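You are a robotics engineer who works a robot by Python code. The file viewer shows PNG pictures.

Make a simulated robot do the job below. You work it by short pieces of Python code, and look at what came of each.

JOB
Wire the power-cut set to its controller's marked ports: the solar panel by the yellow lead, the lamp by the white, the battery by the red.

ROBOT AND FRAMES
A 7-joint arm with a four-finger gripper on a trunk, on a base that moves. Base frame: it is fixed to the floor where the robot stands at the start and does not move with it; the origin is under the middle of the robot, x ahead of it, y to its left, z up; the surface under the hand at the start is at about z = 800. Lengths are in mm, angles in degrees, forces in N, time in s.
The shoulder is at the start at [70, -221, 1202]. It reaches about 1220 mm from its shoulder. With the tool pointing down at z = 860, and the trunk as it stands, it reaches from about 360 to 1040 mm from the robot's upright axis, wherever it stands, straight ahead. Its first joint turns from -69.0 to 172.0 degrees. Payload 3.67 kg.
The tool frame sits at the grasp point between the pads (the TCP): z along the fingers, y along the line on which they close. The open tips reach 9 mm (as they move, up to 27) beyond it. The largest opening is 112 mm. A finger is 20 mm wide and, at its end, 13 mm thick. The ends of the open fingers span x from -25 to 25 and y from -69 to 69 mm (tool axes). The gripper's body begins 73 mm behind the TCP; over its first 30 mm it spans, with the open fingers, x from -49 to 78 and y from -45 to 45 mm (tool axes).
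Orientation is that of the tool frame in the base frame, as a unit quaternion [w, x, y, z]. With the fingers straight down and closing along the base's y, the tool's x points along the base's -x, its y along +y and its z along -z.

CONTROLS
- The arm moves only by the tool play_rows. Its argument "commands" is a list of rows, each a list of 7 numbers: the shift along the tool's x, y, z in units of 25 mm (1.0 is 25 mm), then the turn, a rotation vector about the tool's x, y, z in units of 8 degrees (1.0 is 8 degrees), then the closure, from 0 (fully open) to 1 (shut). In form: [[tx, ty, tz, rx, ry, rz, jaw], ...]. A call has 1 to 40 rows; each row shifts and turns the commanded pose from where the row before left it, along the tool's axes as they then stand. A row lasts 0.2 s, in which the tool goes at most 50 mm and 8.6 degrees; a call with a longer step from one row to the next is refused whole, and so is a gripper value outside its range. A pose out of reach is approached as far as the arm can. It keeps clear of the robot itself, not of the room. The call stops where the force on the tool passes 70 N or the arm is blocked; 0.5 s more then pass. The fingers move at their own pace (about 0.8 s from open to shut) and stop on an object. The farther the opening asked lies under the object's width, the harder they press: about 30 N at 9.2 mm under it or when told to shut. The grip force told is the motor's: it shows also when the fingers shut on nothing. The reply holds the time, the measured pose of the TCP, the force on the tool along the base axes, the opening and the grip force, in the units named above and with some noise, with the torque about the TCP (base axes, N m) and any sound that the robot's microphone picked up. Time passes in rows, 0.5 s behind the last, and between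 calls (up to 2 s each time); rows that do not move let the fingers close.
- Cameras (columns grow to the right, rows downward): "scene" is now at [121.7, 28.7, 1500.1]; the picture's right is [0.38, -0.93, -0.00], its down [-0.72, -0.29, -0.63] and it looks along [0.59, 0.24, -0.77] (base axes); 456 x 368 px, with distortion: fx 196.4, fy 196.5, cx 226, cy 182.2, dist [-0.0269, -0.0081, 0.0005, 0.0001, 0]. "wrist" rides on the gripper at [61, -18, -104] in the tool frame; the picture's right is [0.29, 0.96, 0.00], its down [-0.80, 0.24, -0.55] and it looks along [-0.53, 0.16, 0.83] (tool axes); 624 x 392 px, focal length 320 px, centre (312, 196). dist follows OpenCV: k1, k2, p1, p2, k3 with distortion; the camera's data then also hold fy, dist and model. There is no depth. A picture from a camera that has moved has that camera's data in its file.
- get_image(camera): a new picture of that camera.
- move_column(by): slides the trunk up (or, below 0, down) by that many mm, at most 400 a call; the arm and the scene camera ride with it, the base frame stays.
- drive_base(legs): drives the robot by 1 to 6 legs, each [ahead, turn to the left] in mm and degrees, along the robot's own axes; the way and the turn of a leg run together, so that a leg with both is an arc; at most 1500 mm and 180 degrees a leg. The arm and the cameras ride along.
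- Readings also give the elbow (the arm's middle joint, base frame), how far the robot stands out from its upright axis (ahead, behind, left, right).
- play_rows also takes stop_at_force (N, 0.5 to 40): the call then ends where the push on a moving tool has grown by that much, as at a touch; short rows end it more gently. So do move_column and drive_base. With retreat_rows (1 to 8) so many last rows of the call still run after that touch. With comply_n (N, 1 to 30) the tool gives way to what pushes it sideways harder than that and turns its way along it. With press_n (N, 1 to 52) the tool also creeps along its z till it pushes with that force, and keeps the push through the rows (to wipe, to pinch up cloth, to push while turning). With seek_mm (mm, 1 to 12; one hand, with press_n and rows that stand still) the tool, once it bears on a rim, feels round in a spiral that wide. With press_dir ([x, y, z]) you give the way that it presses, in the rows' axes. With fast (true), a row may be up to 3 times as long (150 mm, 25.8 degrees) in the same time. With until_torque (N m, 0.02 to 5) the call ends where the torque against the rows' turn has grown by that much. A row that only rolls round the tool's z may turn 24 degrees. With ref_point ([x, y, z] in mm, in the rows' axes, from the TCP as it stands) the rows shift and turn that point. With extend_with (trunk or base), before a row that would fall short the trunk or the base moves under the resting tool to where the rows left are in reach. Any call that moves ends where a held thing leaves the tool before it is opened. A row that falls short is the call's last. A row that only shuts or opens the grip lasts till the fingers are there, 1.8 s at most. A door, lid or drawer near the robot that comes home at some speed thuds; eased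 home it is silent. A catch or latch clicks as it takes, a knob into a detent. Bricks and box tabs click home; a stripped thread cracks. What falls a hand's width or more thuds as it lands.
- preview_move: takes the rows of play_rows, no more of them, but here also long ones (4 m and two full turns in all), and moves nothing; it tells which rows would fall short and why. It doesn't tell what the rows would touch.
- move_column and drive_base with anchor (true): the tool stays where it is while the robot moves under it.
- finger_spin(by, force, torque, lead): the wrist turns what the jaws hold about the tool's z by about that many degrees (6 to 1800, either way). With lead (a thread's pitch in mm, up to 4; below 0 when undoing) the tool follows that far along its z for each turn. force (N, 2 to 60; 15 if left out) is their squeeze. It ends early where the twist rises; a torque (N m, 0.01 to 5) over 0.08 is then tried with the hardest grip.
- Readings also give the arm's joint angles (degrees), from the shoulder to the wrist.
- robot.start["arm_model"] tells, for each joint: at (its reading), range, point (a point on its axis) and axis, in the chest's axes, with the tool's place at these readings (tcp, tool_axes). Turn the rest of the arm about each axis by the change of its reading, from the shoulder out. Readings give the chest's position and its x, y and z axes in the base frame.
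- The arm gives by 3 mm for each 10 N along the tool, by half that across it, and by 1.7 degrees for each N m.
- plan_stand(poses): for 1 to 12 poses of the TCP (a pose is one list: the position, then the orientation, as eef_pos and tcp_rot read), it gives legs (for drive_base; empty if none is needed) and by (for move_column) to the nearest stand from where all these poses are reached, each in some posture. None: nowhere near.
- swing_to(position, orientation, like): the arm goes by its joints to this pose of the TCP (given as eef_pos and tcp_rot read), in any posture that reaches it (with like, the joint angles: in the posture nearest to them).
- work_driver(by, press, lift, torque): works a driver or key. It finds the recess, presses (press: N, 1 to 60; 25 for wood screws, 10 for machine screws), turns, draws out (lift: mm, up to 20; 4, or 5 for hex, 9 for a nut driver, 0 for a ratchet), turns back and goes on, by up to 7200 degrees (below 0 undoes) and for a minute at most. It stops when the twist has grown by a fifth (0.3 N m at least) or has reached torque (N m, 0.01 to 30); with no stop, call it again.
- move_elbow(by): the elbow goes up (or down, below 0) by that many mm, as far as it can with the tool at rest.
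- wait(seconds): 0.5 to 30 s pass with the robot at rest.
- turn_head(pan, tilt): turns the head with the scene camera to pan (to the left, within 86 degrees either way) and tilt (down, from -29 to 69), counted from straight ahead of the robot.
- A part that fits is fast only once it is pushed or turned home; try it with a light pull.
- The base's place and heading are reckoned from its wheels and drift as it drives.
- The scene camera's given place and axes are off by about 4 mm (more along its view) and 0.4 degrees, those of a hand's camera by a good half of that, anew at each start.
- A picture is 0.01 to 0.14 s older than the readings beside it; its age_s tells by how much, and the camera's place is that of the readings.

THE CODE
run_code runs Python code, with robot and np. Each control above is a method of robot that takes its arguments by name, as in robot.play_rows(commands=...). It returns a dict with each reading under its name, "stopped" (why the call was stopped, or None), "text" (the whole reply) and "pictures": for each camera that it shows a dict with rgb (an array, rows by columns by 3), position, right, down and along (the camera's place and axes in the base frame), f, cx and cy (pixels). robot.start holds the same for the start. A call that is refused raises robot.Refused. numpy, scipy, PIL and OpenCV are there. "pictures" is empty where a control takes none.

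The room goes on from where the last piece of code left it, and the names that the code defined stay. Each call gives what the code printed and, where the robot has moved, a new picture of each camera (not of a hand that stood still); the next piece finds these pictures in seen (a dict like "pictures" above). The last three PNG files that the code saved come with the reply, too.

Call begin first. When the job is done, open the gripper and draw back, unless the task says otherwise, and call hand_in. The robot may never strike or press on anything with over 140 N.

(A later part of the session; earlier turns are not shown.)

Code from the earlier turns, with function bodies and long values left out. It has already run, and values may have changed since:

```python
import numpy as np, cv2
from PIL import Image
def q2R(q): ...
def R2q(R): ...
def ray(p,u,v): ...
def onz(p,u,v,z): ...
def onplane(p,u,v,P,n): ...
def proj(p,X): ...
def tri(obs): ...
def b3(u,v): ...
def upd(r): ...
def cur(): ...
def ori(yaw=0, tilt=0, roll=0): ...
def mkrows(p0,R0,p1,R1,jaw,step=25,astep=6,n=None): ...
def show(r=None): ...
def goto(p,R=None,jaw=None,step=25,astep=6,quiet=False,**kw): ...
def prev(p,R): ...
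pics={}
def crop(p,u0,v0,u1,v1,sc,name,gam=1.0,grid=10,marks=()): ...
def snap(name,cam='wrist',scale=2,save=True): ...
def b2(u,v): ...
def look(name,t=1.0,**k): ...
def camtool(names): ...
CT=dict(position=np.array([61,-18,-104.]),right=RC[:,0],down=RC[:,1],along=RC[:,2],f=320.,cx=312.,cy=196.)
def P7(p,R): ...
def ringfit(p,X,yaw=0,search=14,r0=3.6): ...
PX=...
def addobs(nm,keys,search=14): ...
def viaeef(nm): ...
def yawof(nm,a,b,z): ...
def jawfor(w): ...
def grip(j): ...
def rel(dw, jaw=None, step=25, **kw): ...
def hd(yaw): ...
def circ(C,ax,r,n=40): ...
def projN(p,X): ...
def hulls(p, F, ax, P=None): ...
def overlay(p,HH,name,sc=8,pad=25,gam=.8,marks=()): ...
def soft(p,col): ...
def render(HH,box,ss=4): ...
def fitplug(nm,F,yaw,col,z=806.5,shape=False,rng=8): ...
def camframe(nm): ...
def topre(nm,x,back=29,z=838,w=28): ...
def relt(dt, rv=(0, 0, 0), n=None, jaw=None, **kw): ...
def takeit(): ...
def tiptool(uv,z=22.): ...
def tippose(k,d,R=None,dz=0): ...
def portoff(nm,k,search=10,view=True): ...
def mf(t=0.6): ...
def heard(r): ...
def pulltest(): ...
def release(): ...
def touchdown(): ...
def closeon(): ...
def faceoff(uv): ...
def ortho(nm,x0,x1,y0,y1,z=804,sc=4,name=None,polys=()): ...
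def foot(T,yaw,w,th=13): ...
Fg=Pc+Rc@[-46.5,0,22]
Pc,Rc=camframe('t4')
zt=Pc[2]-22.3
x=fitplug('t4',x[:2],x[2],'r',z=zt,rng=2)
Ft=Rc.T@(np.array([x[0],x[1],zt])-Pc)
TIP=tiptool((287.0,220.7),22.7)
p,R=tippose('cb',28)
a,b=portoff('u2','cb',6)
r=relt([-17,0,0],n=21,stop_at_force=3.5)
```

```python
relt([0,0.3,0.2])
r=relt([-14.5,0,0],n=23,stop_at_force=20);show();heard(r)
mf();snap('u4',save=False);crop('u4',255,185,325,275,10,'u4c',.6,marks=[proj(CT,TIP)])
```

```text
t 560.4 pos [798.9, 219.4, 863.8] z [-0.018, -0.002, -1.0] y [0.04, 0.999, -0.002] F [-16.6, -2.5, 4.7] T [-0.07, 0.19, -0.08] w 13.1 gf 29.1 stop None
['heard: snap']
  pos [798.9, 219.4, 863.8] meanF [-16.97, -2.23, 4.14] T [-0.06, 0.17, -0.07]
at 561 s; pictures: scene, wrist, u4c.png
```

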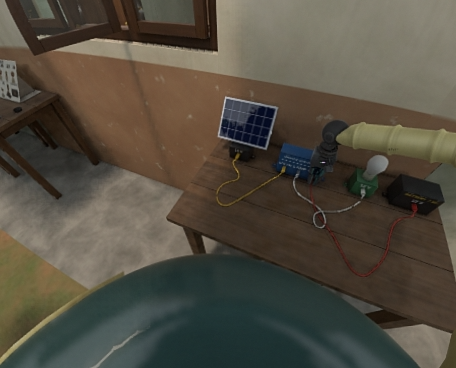

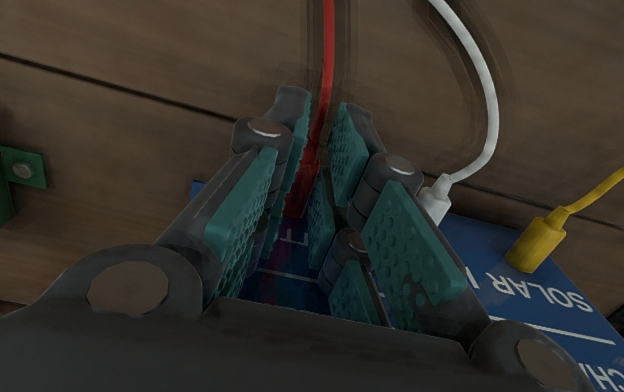

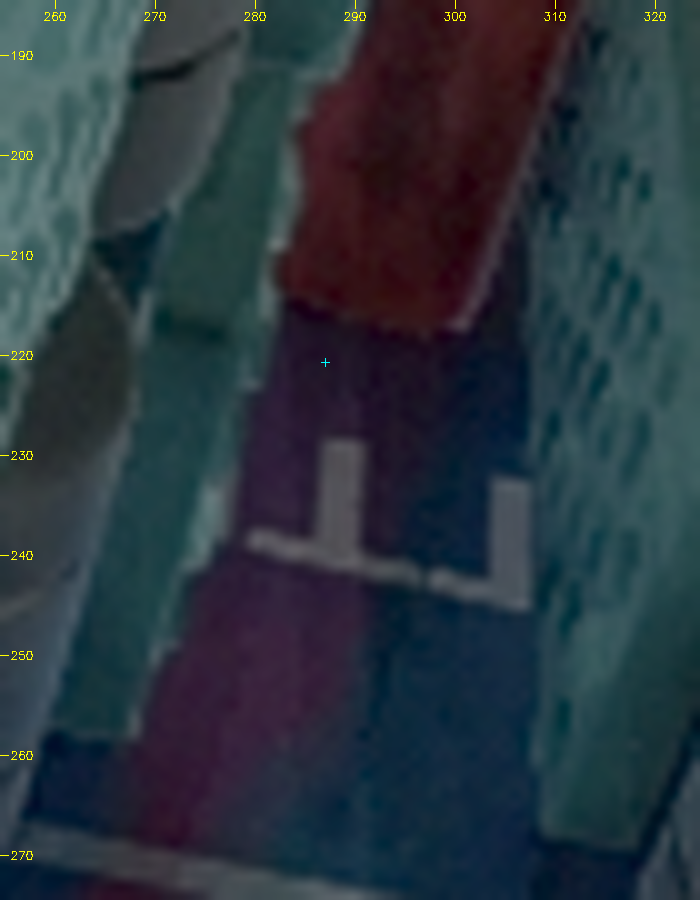

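```python
relt([5.2,0,0]);mf();pulltest();release()
goto([770,250,960],ori(-30,0),jaw=jawfor(80),quiet=True)
goto([790,330,965],ori(-90,0),jaw=jawfor(80),quiet=True,stop_at_force=8);look('z1');crop('z1',210,80,400,280,5,'z1c',.7)
print(pics['z1']['position'])
```

```text
pos [798.7, 219.3, 863.5] meanF [-4.09, -0.64, 0.98] T [0.0, 0.02, -0.08]
  pos [798.6, 219.3, 863.4] meanF [-1.24, 0.52, 2.41] T [0.02, -0.06, 0.01]
  pos [798.6, 219.3, 863.4] meanF [-1.5, 0.47, 2.41] T [0.0, -0.06, 0.03]
  pos [798.6, 219.3, 863.4] meanF [-1.61, 0.31, 2.45] T [0.03, -0.09, 0.07]
  pos [798.6, 219.2, 863.3] meanF [1.19, 1.69, 2.27] T [0.04, -0.15, 0.07]
  pos [798.6, 219.2, 863.3] meanF [3.3, 0.75, 0.92] T [0.05, -0.12, 0.01]
  pos [798.7, 219.3, 863.5] meanF [-2.42, -0.17, 1.5] T [0.03, -0.01, 0.01]
t 569.6 pos [799.3, 217.7, 863.2] z [-0.01, 0.0, -1.0] y [0.038, 0.999, -0.0] F [0.5, 0.5, 1.3] T [0.0, -0.01, -0.01] w 33.9 gf 0.1 stop None
t 572.6 pos [778.6, 218.6, 908.9] z [-0.008, 0.0, -1.0] y [0.038, 0.999, -0.0] F [0.4, 0.2, 0.6] T [0.02, 0.01, -0.03] w 33.9 gf 0.1 stop None
[ 772.5  391.  1069.4]
at 579 s; pictures: scene, wrist, z1.png, z1c.png
```

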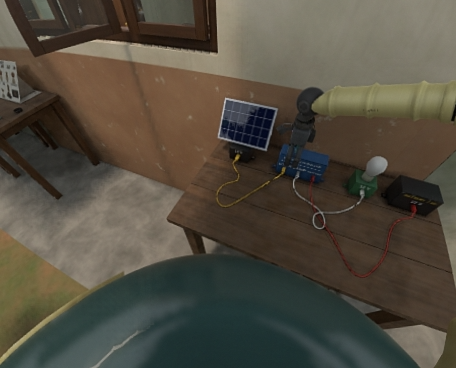

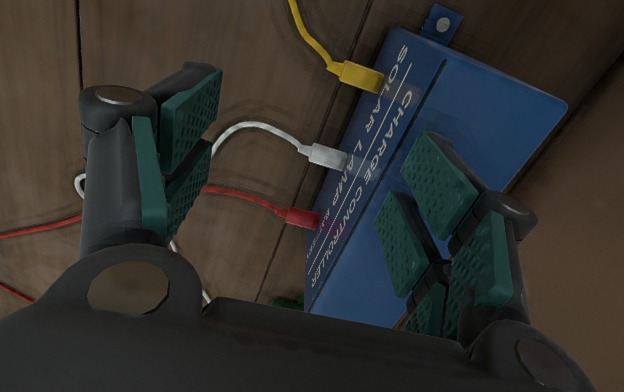

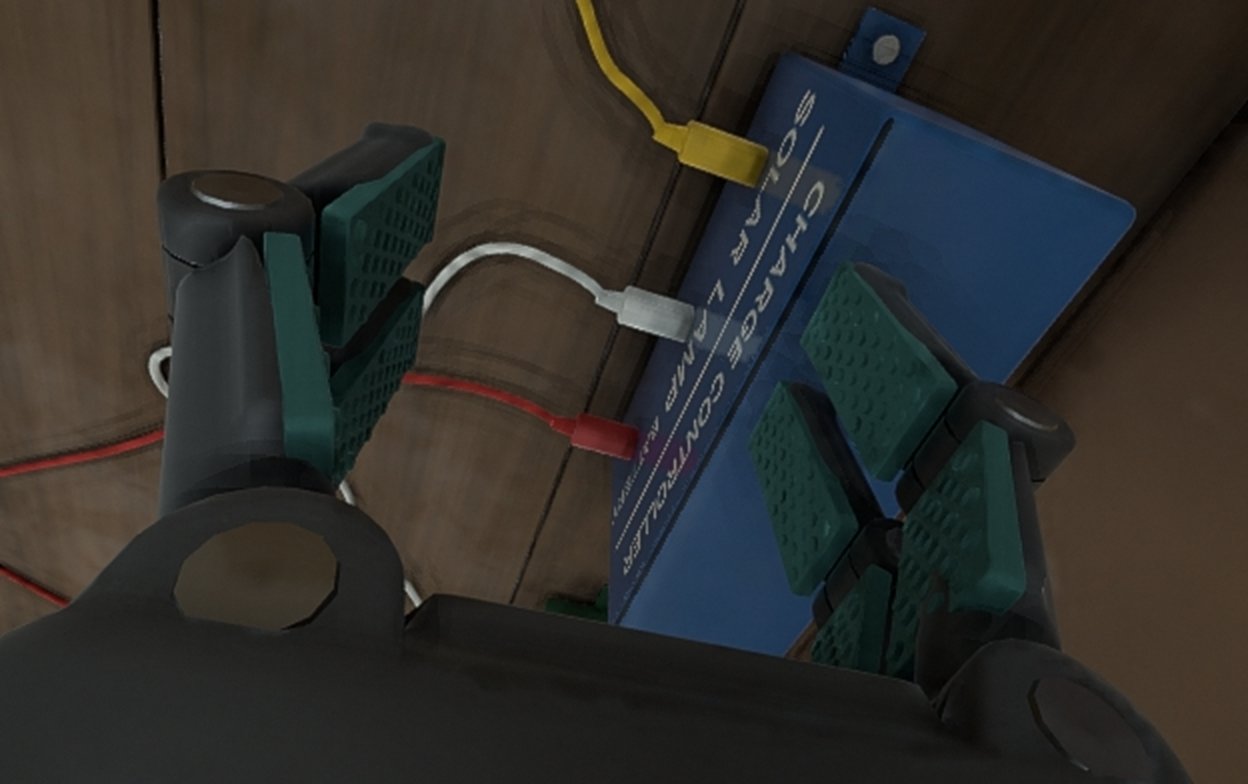

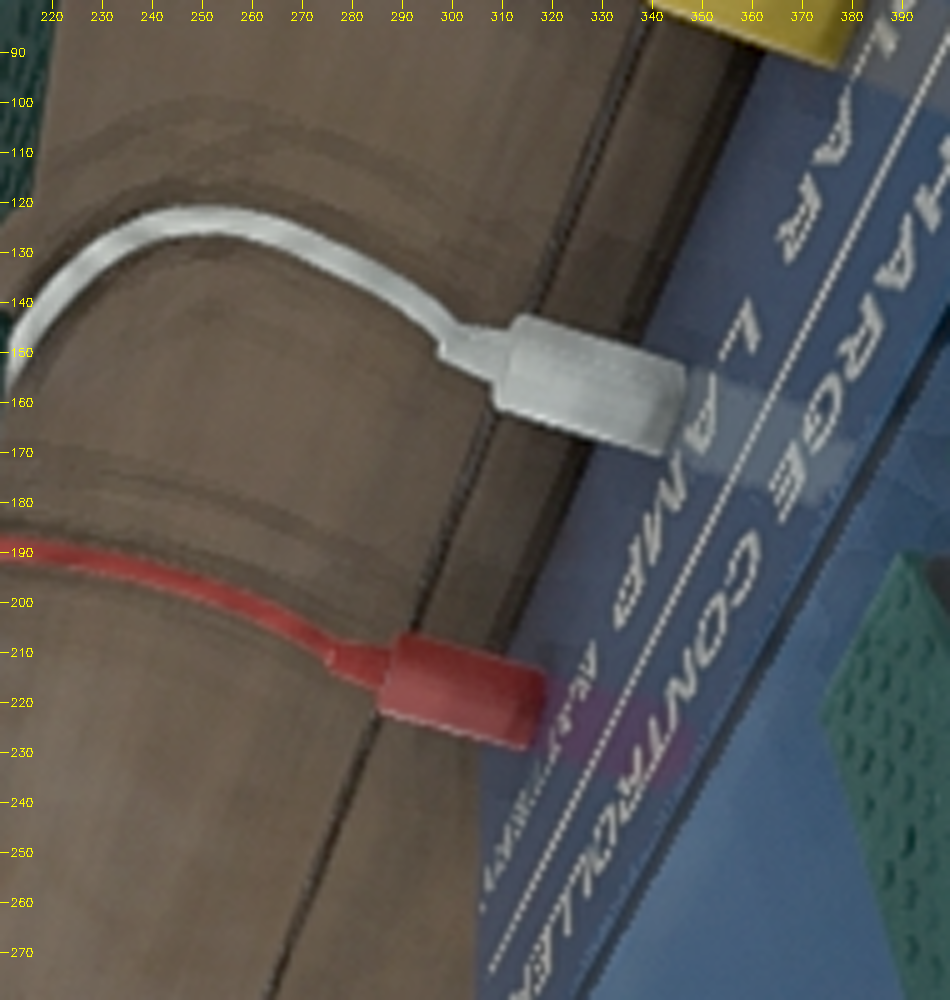

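```python
crop('z1',320,45,410,115,8,'z1y',.7)
def chk(nm,k):
    c=proj(pics[nm],PX[k]).astype(int);crop(nm,c[0]-70,c[1]-45,c[0]+50,c[1]+35,6,nm+'c',.65)
goto([780,440,965],ori(-90,0),jaw=jawfor(60),quiet=True,stop_at_force=8)
goto([795,590,925],ori(-90,0),quiet=True,stop_at_force=6);look('z2',save=False);chk('z2','sp')
goto([750,440,965],ori(-90,0),quiet=True,stop_at_force=8)
goto([740,60,965],ori(-90,0),quiet=True,stop_at_force=8)
goto([762,35,925],ori(-90,0),quiet=True,stop_at_force=6);look('z3',save=False);chk('z3','lp')
goto([740,-60,950],ori(-90,0),quiet=True,stop_at_force=8)
goto([762,-160,935],ori(-90,0),quiet=True,stop_at_force=6);look('z4',save=False);chk('z4','bp')
ims=[Image.open(n+'.png').convert('RGB') for n in('z2c','z3c','z4c','z1y')]
M=Image.new('RGB',(1440,1040))
for i,im in enumerate(ims):M.paste(im,((i%2)*720,(i//2)*480))
M.save('checks.png')
```

```text
at 627 s; pictures: scene, wrist, z3c.png, z4c.png, checks.png
```

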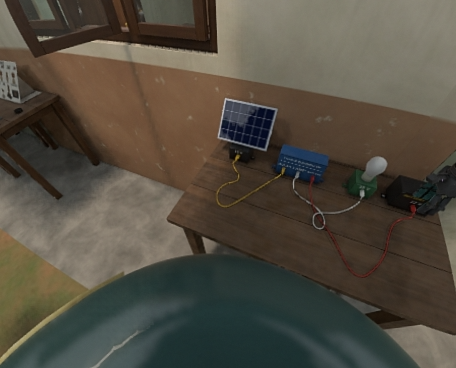

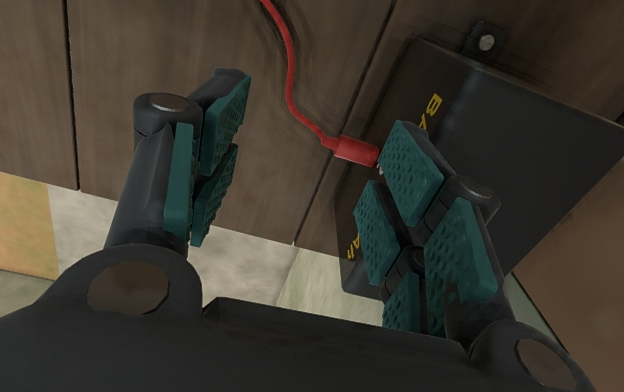

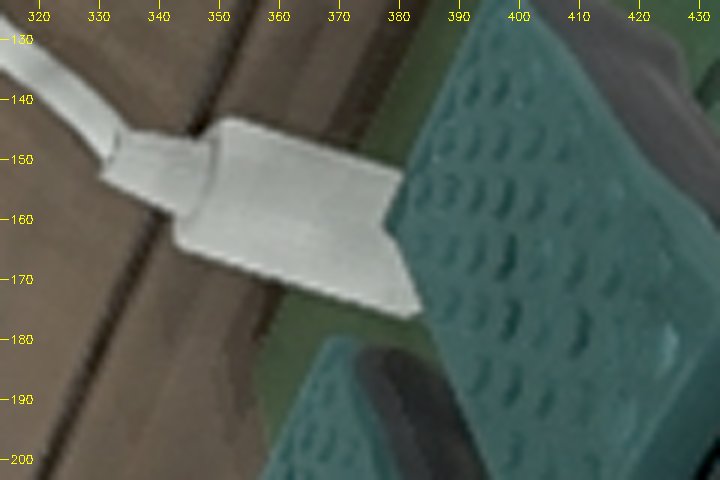

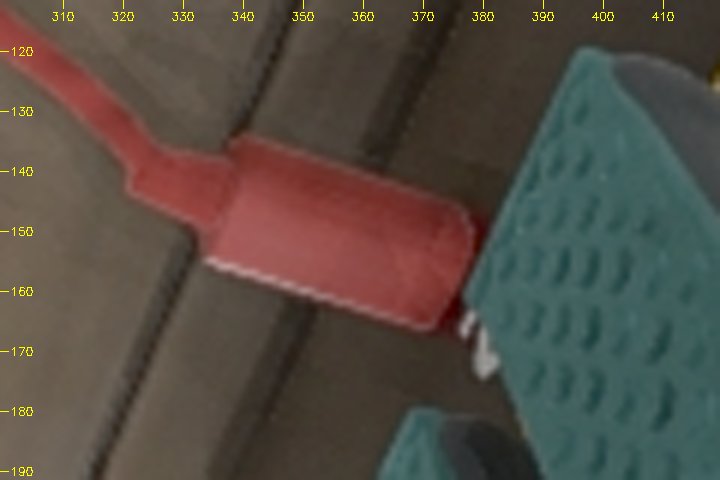

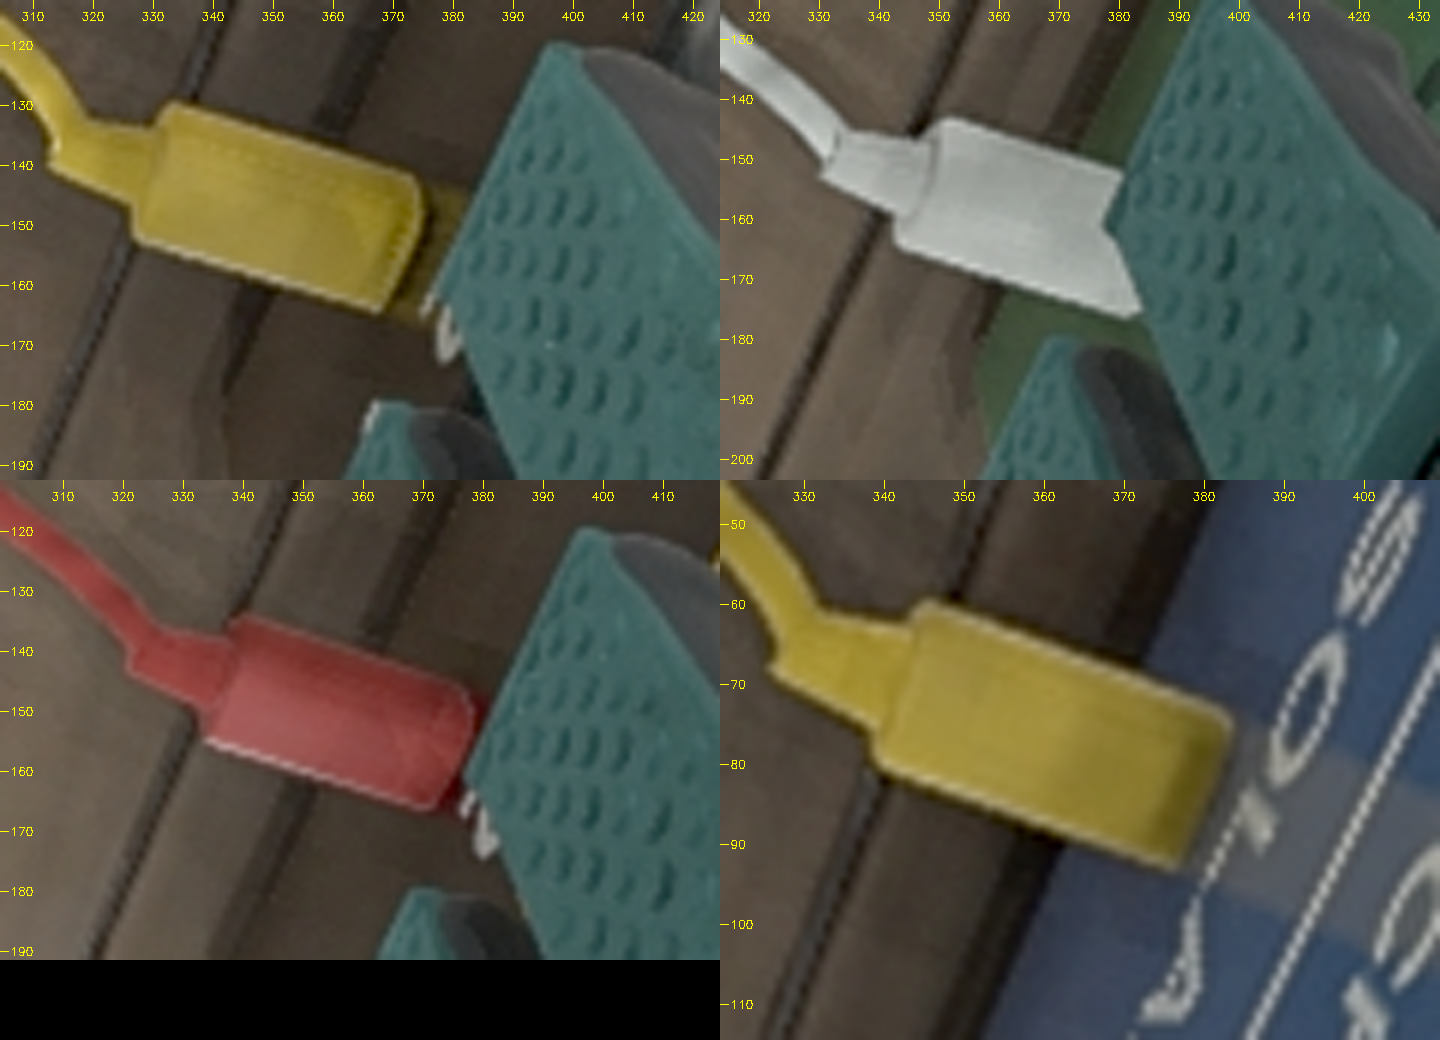

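```python
goto([735,-60,950],ori(-90,0),quiet=True)
goto([750,35,935],ori(-90,0),jaw=jawfor(100),quiet=True,stop_at_force=6);look('z3',save=False);chk('z3','lp')
goto([700,200,980],ori(-60,0),jaw=jawfor(44),quiet=True)
goto([750,560,950],ori(-1.2,0),quiet=True)
goto([795,572,915],ori(-1.2,0),quiet=True,stop_at_force=6)
goto([811,571.5,890],ori(-1.2,0),step=8,stop_at_force=5);look('z5',save=False)
Pc,Rc=camframe('z5')
x=fitplug('z5',[844.5,570.5],-1.2,'y',z=839.5,rng=4);Ft=Rc.T@(np.array([x[0],x[1],839.5])-Pc);print(x,Pc,Ft)
```

```text
t 643.8 pos [809.7, 572.4, 891.5] z [0.002, 0.004, -1.0] y [0.02, 1.0, 0.004] F [-0.2, -1.2, 0.0] T [-0.06, -0.04, 0.03] w 44.2 gf 0.1 stop None
[840.19 570.11  -0.48] [810.59 571.15 890.11] [-29.5   -0.63  50.68]
at 645 s; pictures: scene, wrist, z3c.png, z5_fit.png
```

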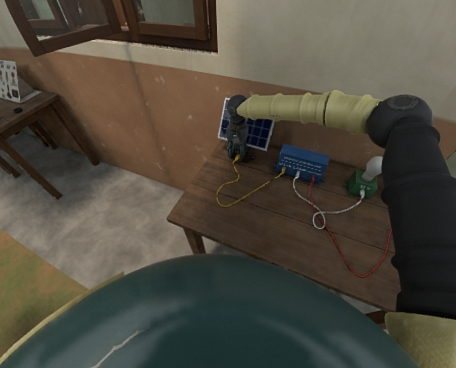

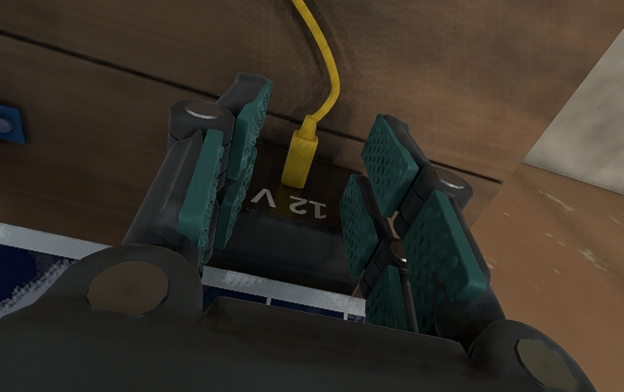

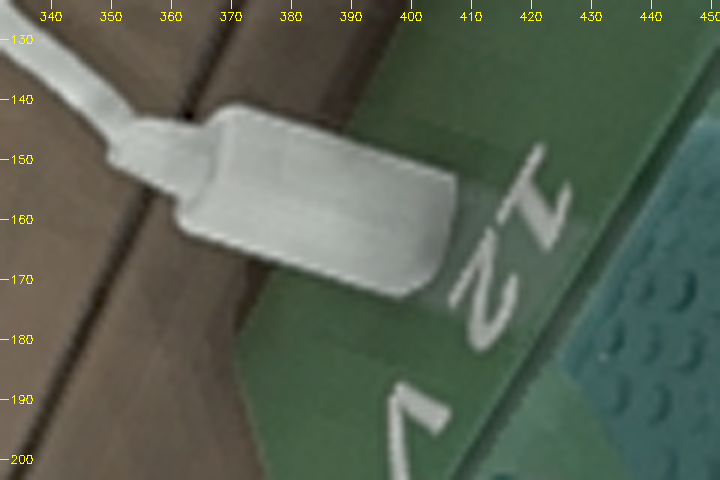

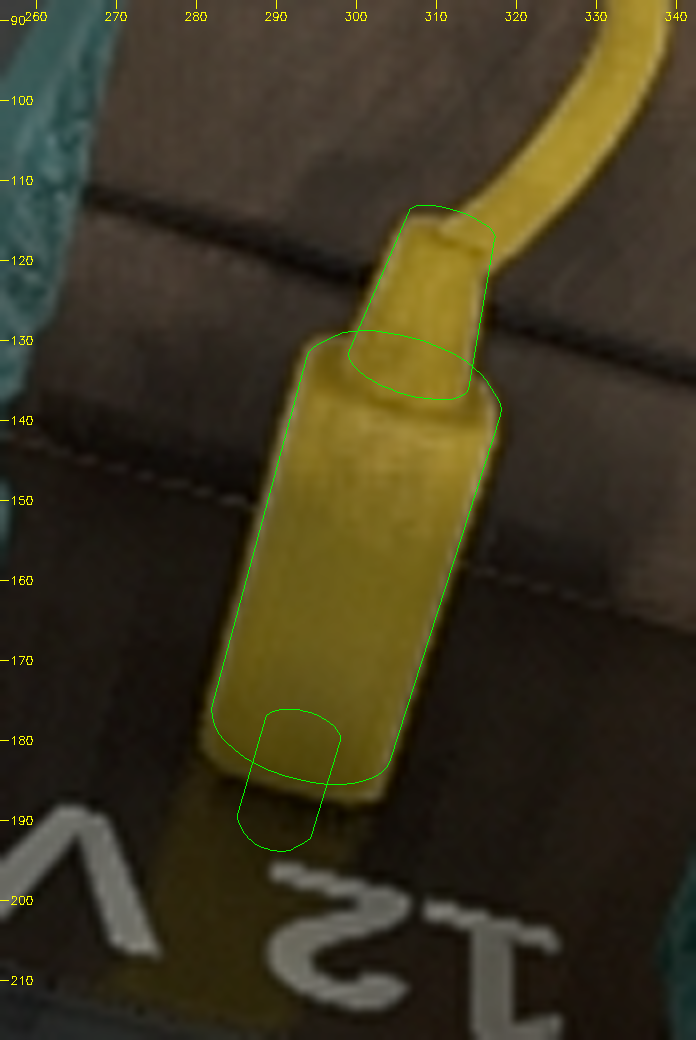

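```python
relt([0,-0.5,28],n=10,stop_at_force=4);show()
grip(jawfor(30));closeon();mf();snap('z6',save=False);crop('z6',255,185,325,275,10,'z6c',.6)
r=relt([-5.5,0,0],n=10,stop_at_force=18);show();heard(r);mf()
snap('z7',save=False);crop('z7',255,185,325,275,10,'z7c',.6)
```

```text
t 647.1 pos [810.1, 570.9, 863.0] z [0.002, 0.004, -1.0] y [0.02, 1.0, 0.004] F [-0.1, 0.4, -0.4] T [0.0, -0.03, 0.03] w 44.2 gf 0.2 stop None
t 650.0 pos [809.4, 572.4, 861.4] z [0.006, -0.002, -1.0] y [0.018, 1.0, -0.002] F [0.3, 2.9, -0.3] T [0.02, -0.01, 0.12] w 13.2 gf 30.3 stop None
  pos [809.4, 572.4, 861.4] meanF [0.26, 3.08, -0.14] T [0.09, 0.01, 0.09]
t 652.8 pos [812.7, 572.5, 863.2] z [-0.006, -0.002, -1.0] y [0.018, 1.0, -0.002] F [-11.2, -0.4, -0.1] T [-0.01, 0.27, -0.07] w 13.2 gf 29.9 stop None
[]
  pos [812.7, 572.5, 863.2] meanF [-11.38, -0.53, 0.1] T [-0.01, 0.29, -0.03]
at 653 s; pictures: scene, wrist, z6c.png, z7c.png
```

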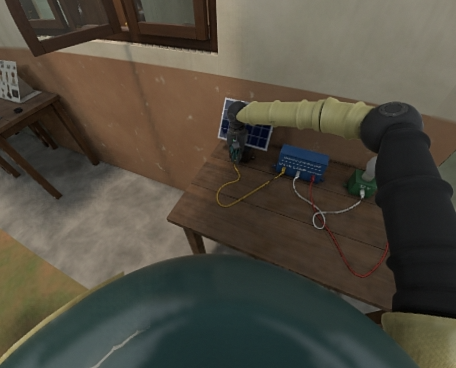

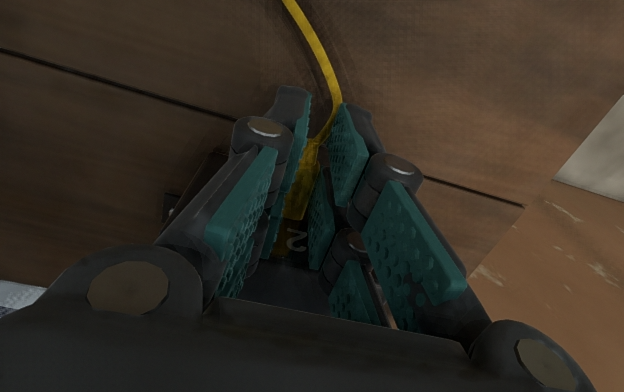

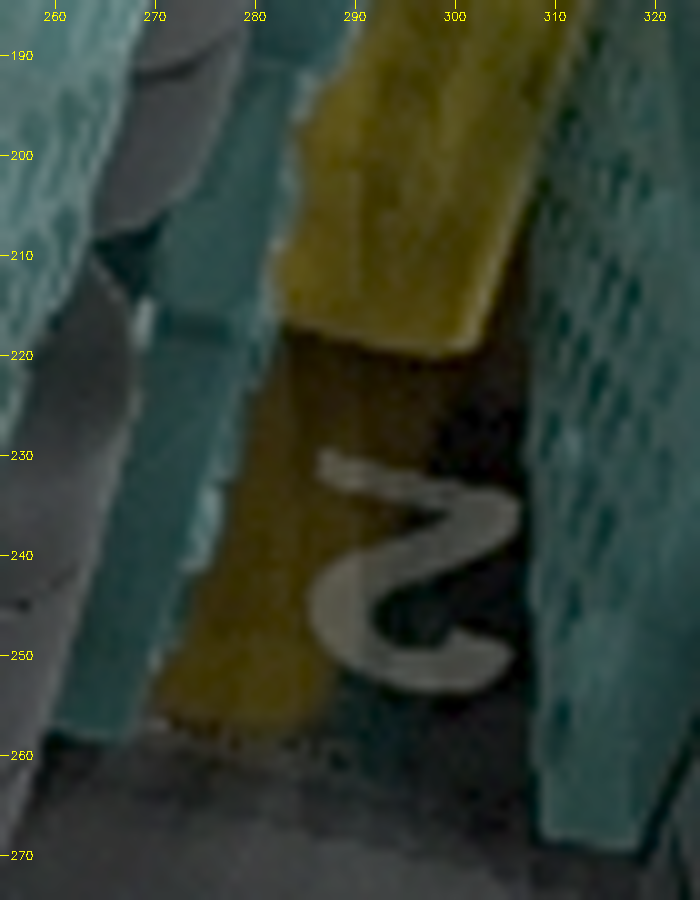

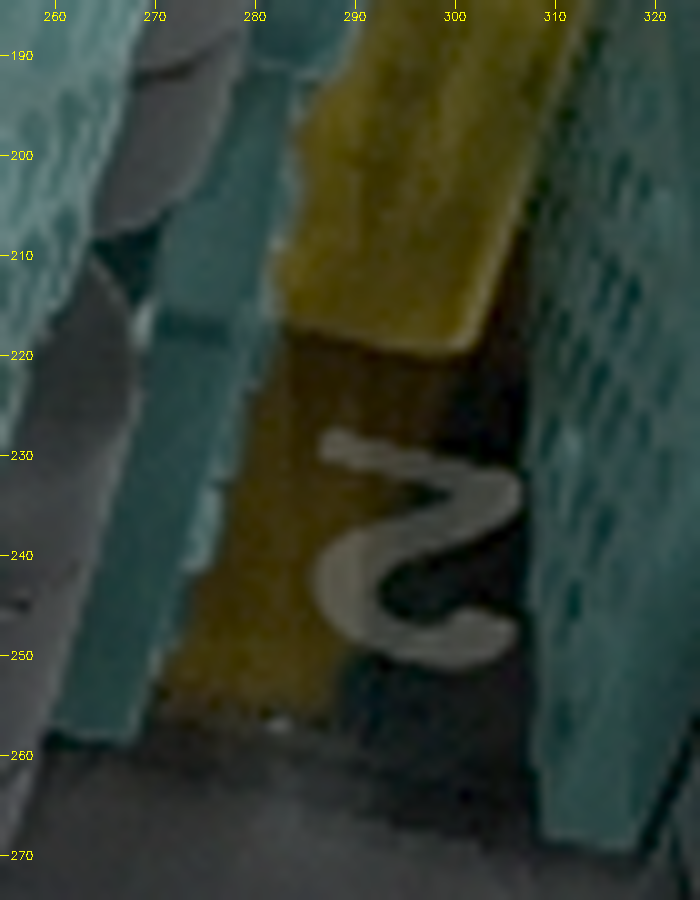

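```python
r=relt([-2.2,0,0],n=4,stop_at_force=9);heard(r);f=mf()
relt([max(0,(-f[0]-4)*0.3),0,0]);mf()
release()
goto([770,575,925],ori(-1.2,0),jaw=jawfor(60),quiet=True)
goto([760,585,935],ori(-90,0),quiet=True)
goto([785,590,935],ori(-90,0),jaw=jawfor(90),quiet=True,stop_at_force=6);look('z8',save=False);chk('z8','sp')
goto([680,450,1000],ori(-45,0),quiet=True)
goto([560,240,1120],ori(0,0),jaw=0);look('final',2)
snap('scf','scene',save=False);crop('scf',200,85,456,300,5,'scfc',.8)
```

```text
[]
  pos [812.9, 572.5, 863.4] meanF [-18.16, 1.29, -0.32] T [-0.03, 0.44, -0.03]
  pos [812.7, 572.4, 863.1] meanF [-9.88, 3.06, -0.21] T [0.06, 0.25, 0.04]
t 658.0 pos [812.3, 573.2, 864.7] z [-0.01, 0.006, -1.0] y [0.014, 1.0, 0.006] F [-0.7, -0.4, -1.1] T [0.05, -0.03, 0.02] w 34.1 gf 0.0 stop None
t 660.9 pos [795.0, 570.7, 909.1] z [0.002, 0.002, -1.0] y [0.022, 1.0, 0.002] F [-0.8, 0.2, 0.1] T [-0.02, 0.0, -0.03] w 34.1 gf 0.1 stop None
t 672.4 pos [561.9, 237.9, 1119.8] z [0.002, 0.002, -1.0] y [-0.004, 1.0, 0.002] F [-0.2, 0.4, 0.6] T [0.02, 0.02, 0.02] w 111.8 gf 0.1 stop None
at 674 s; pictures: scene, wrist, z8c.png, final.png, scfc.png
```

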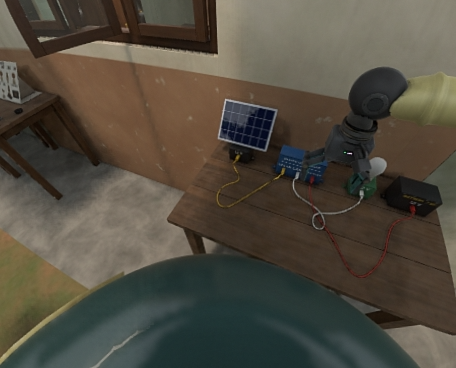

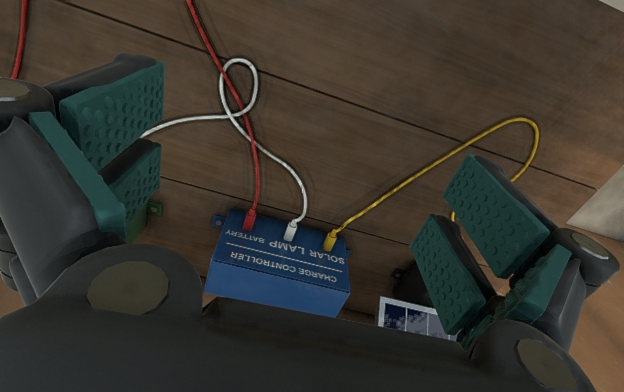

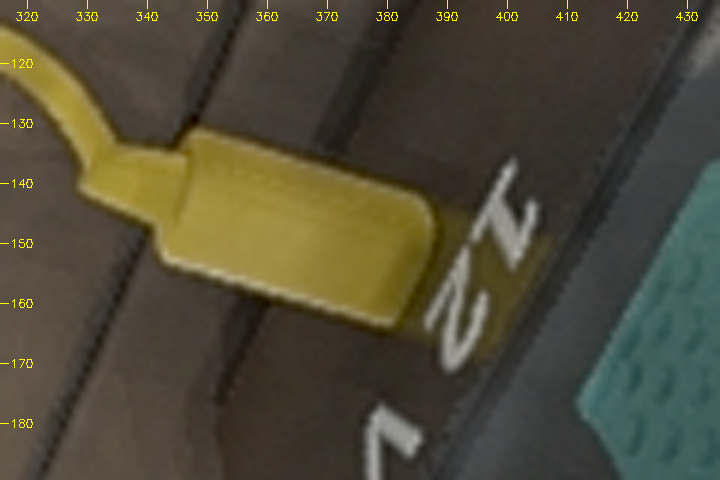

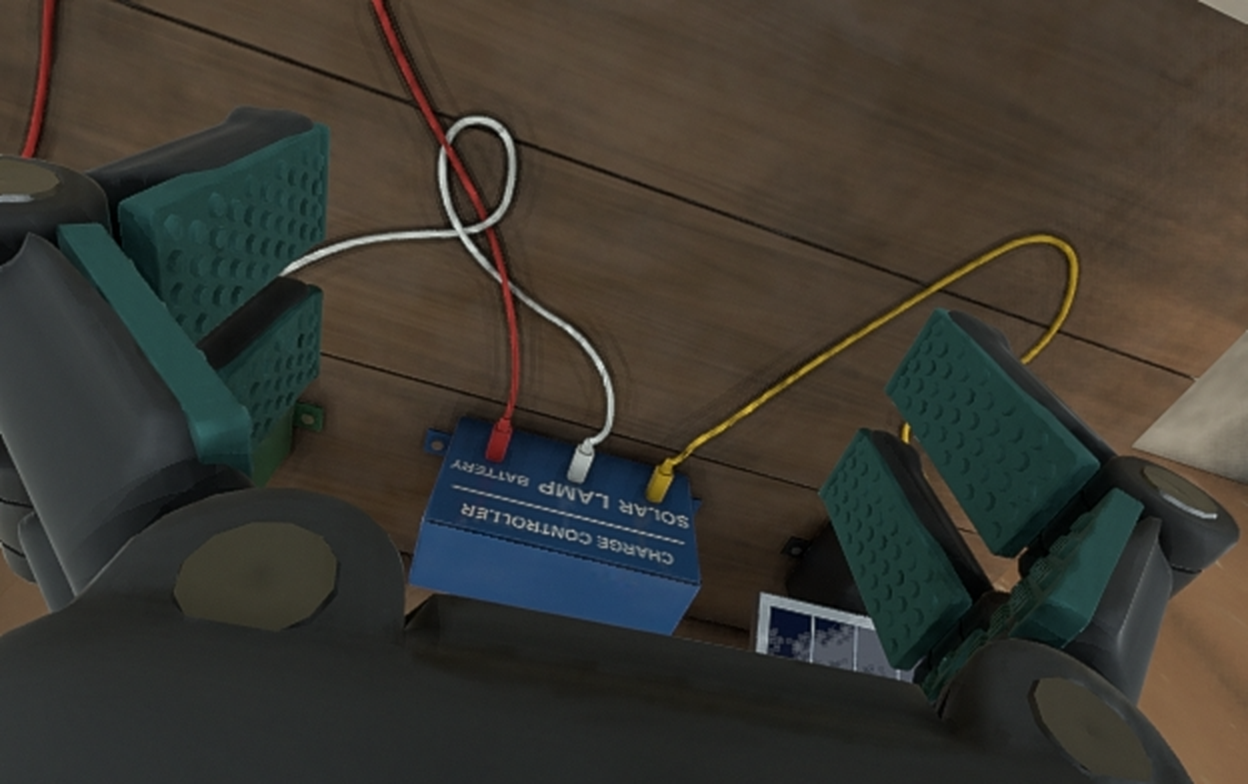

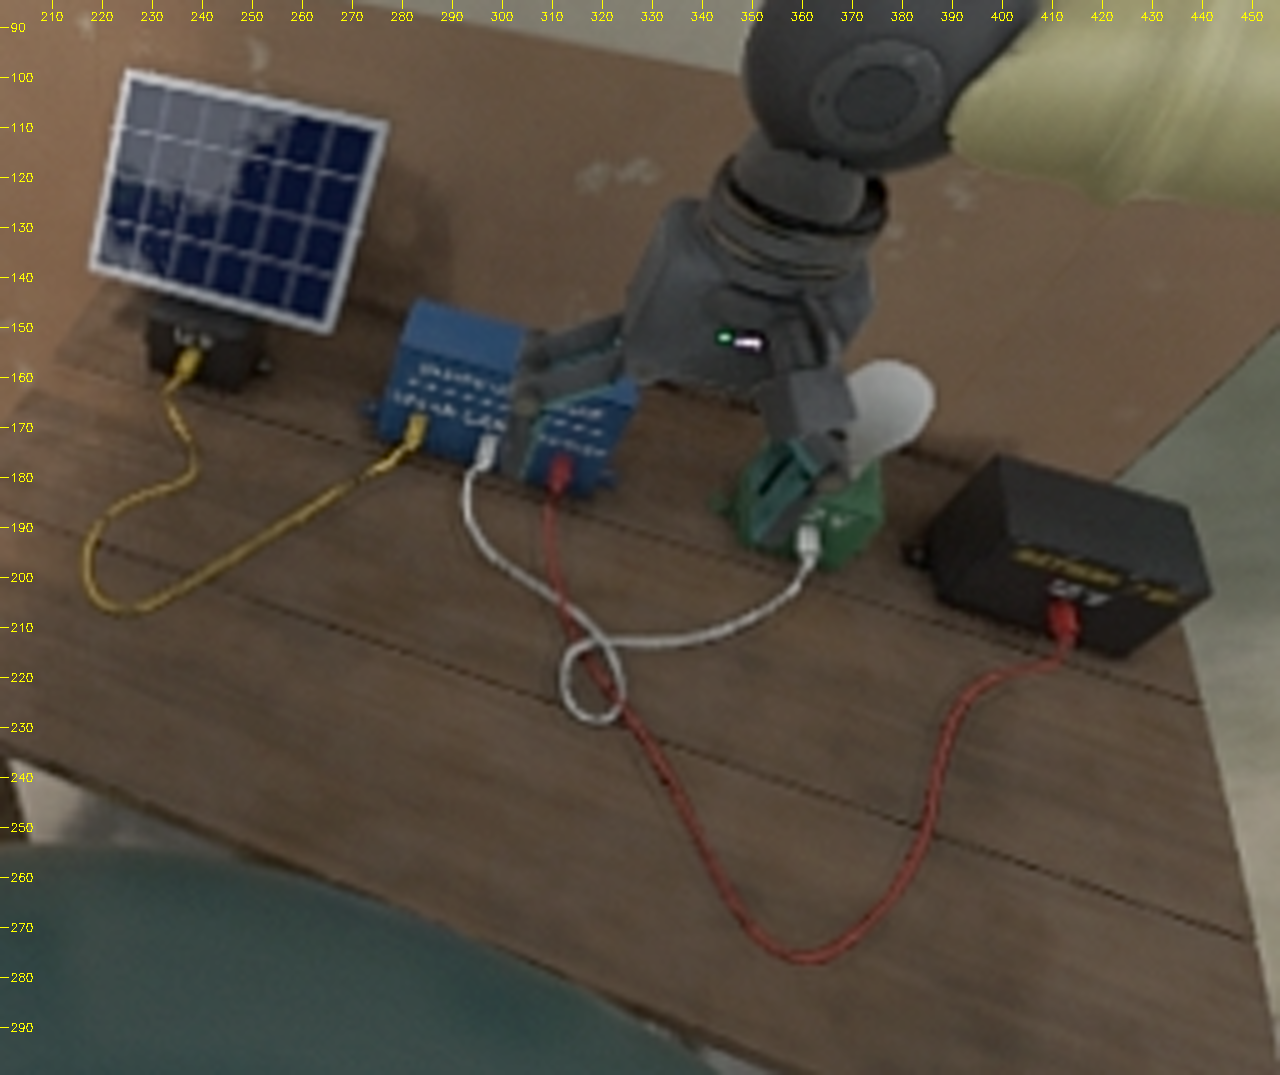

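Request:
hand_in()

```text
Handed in.
```

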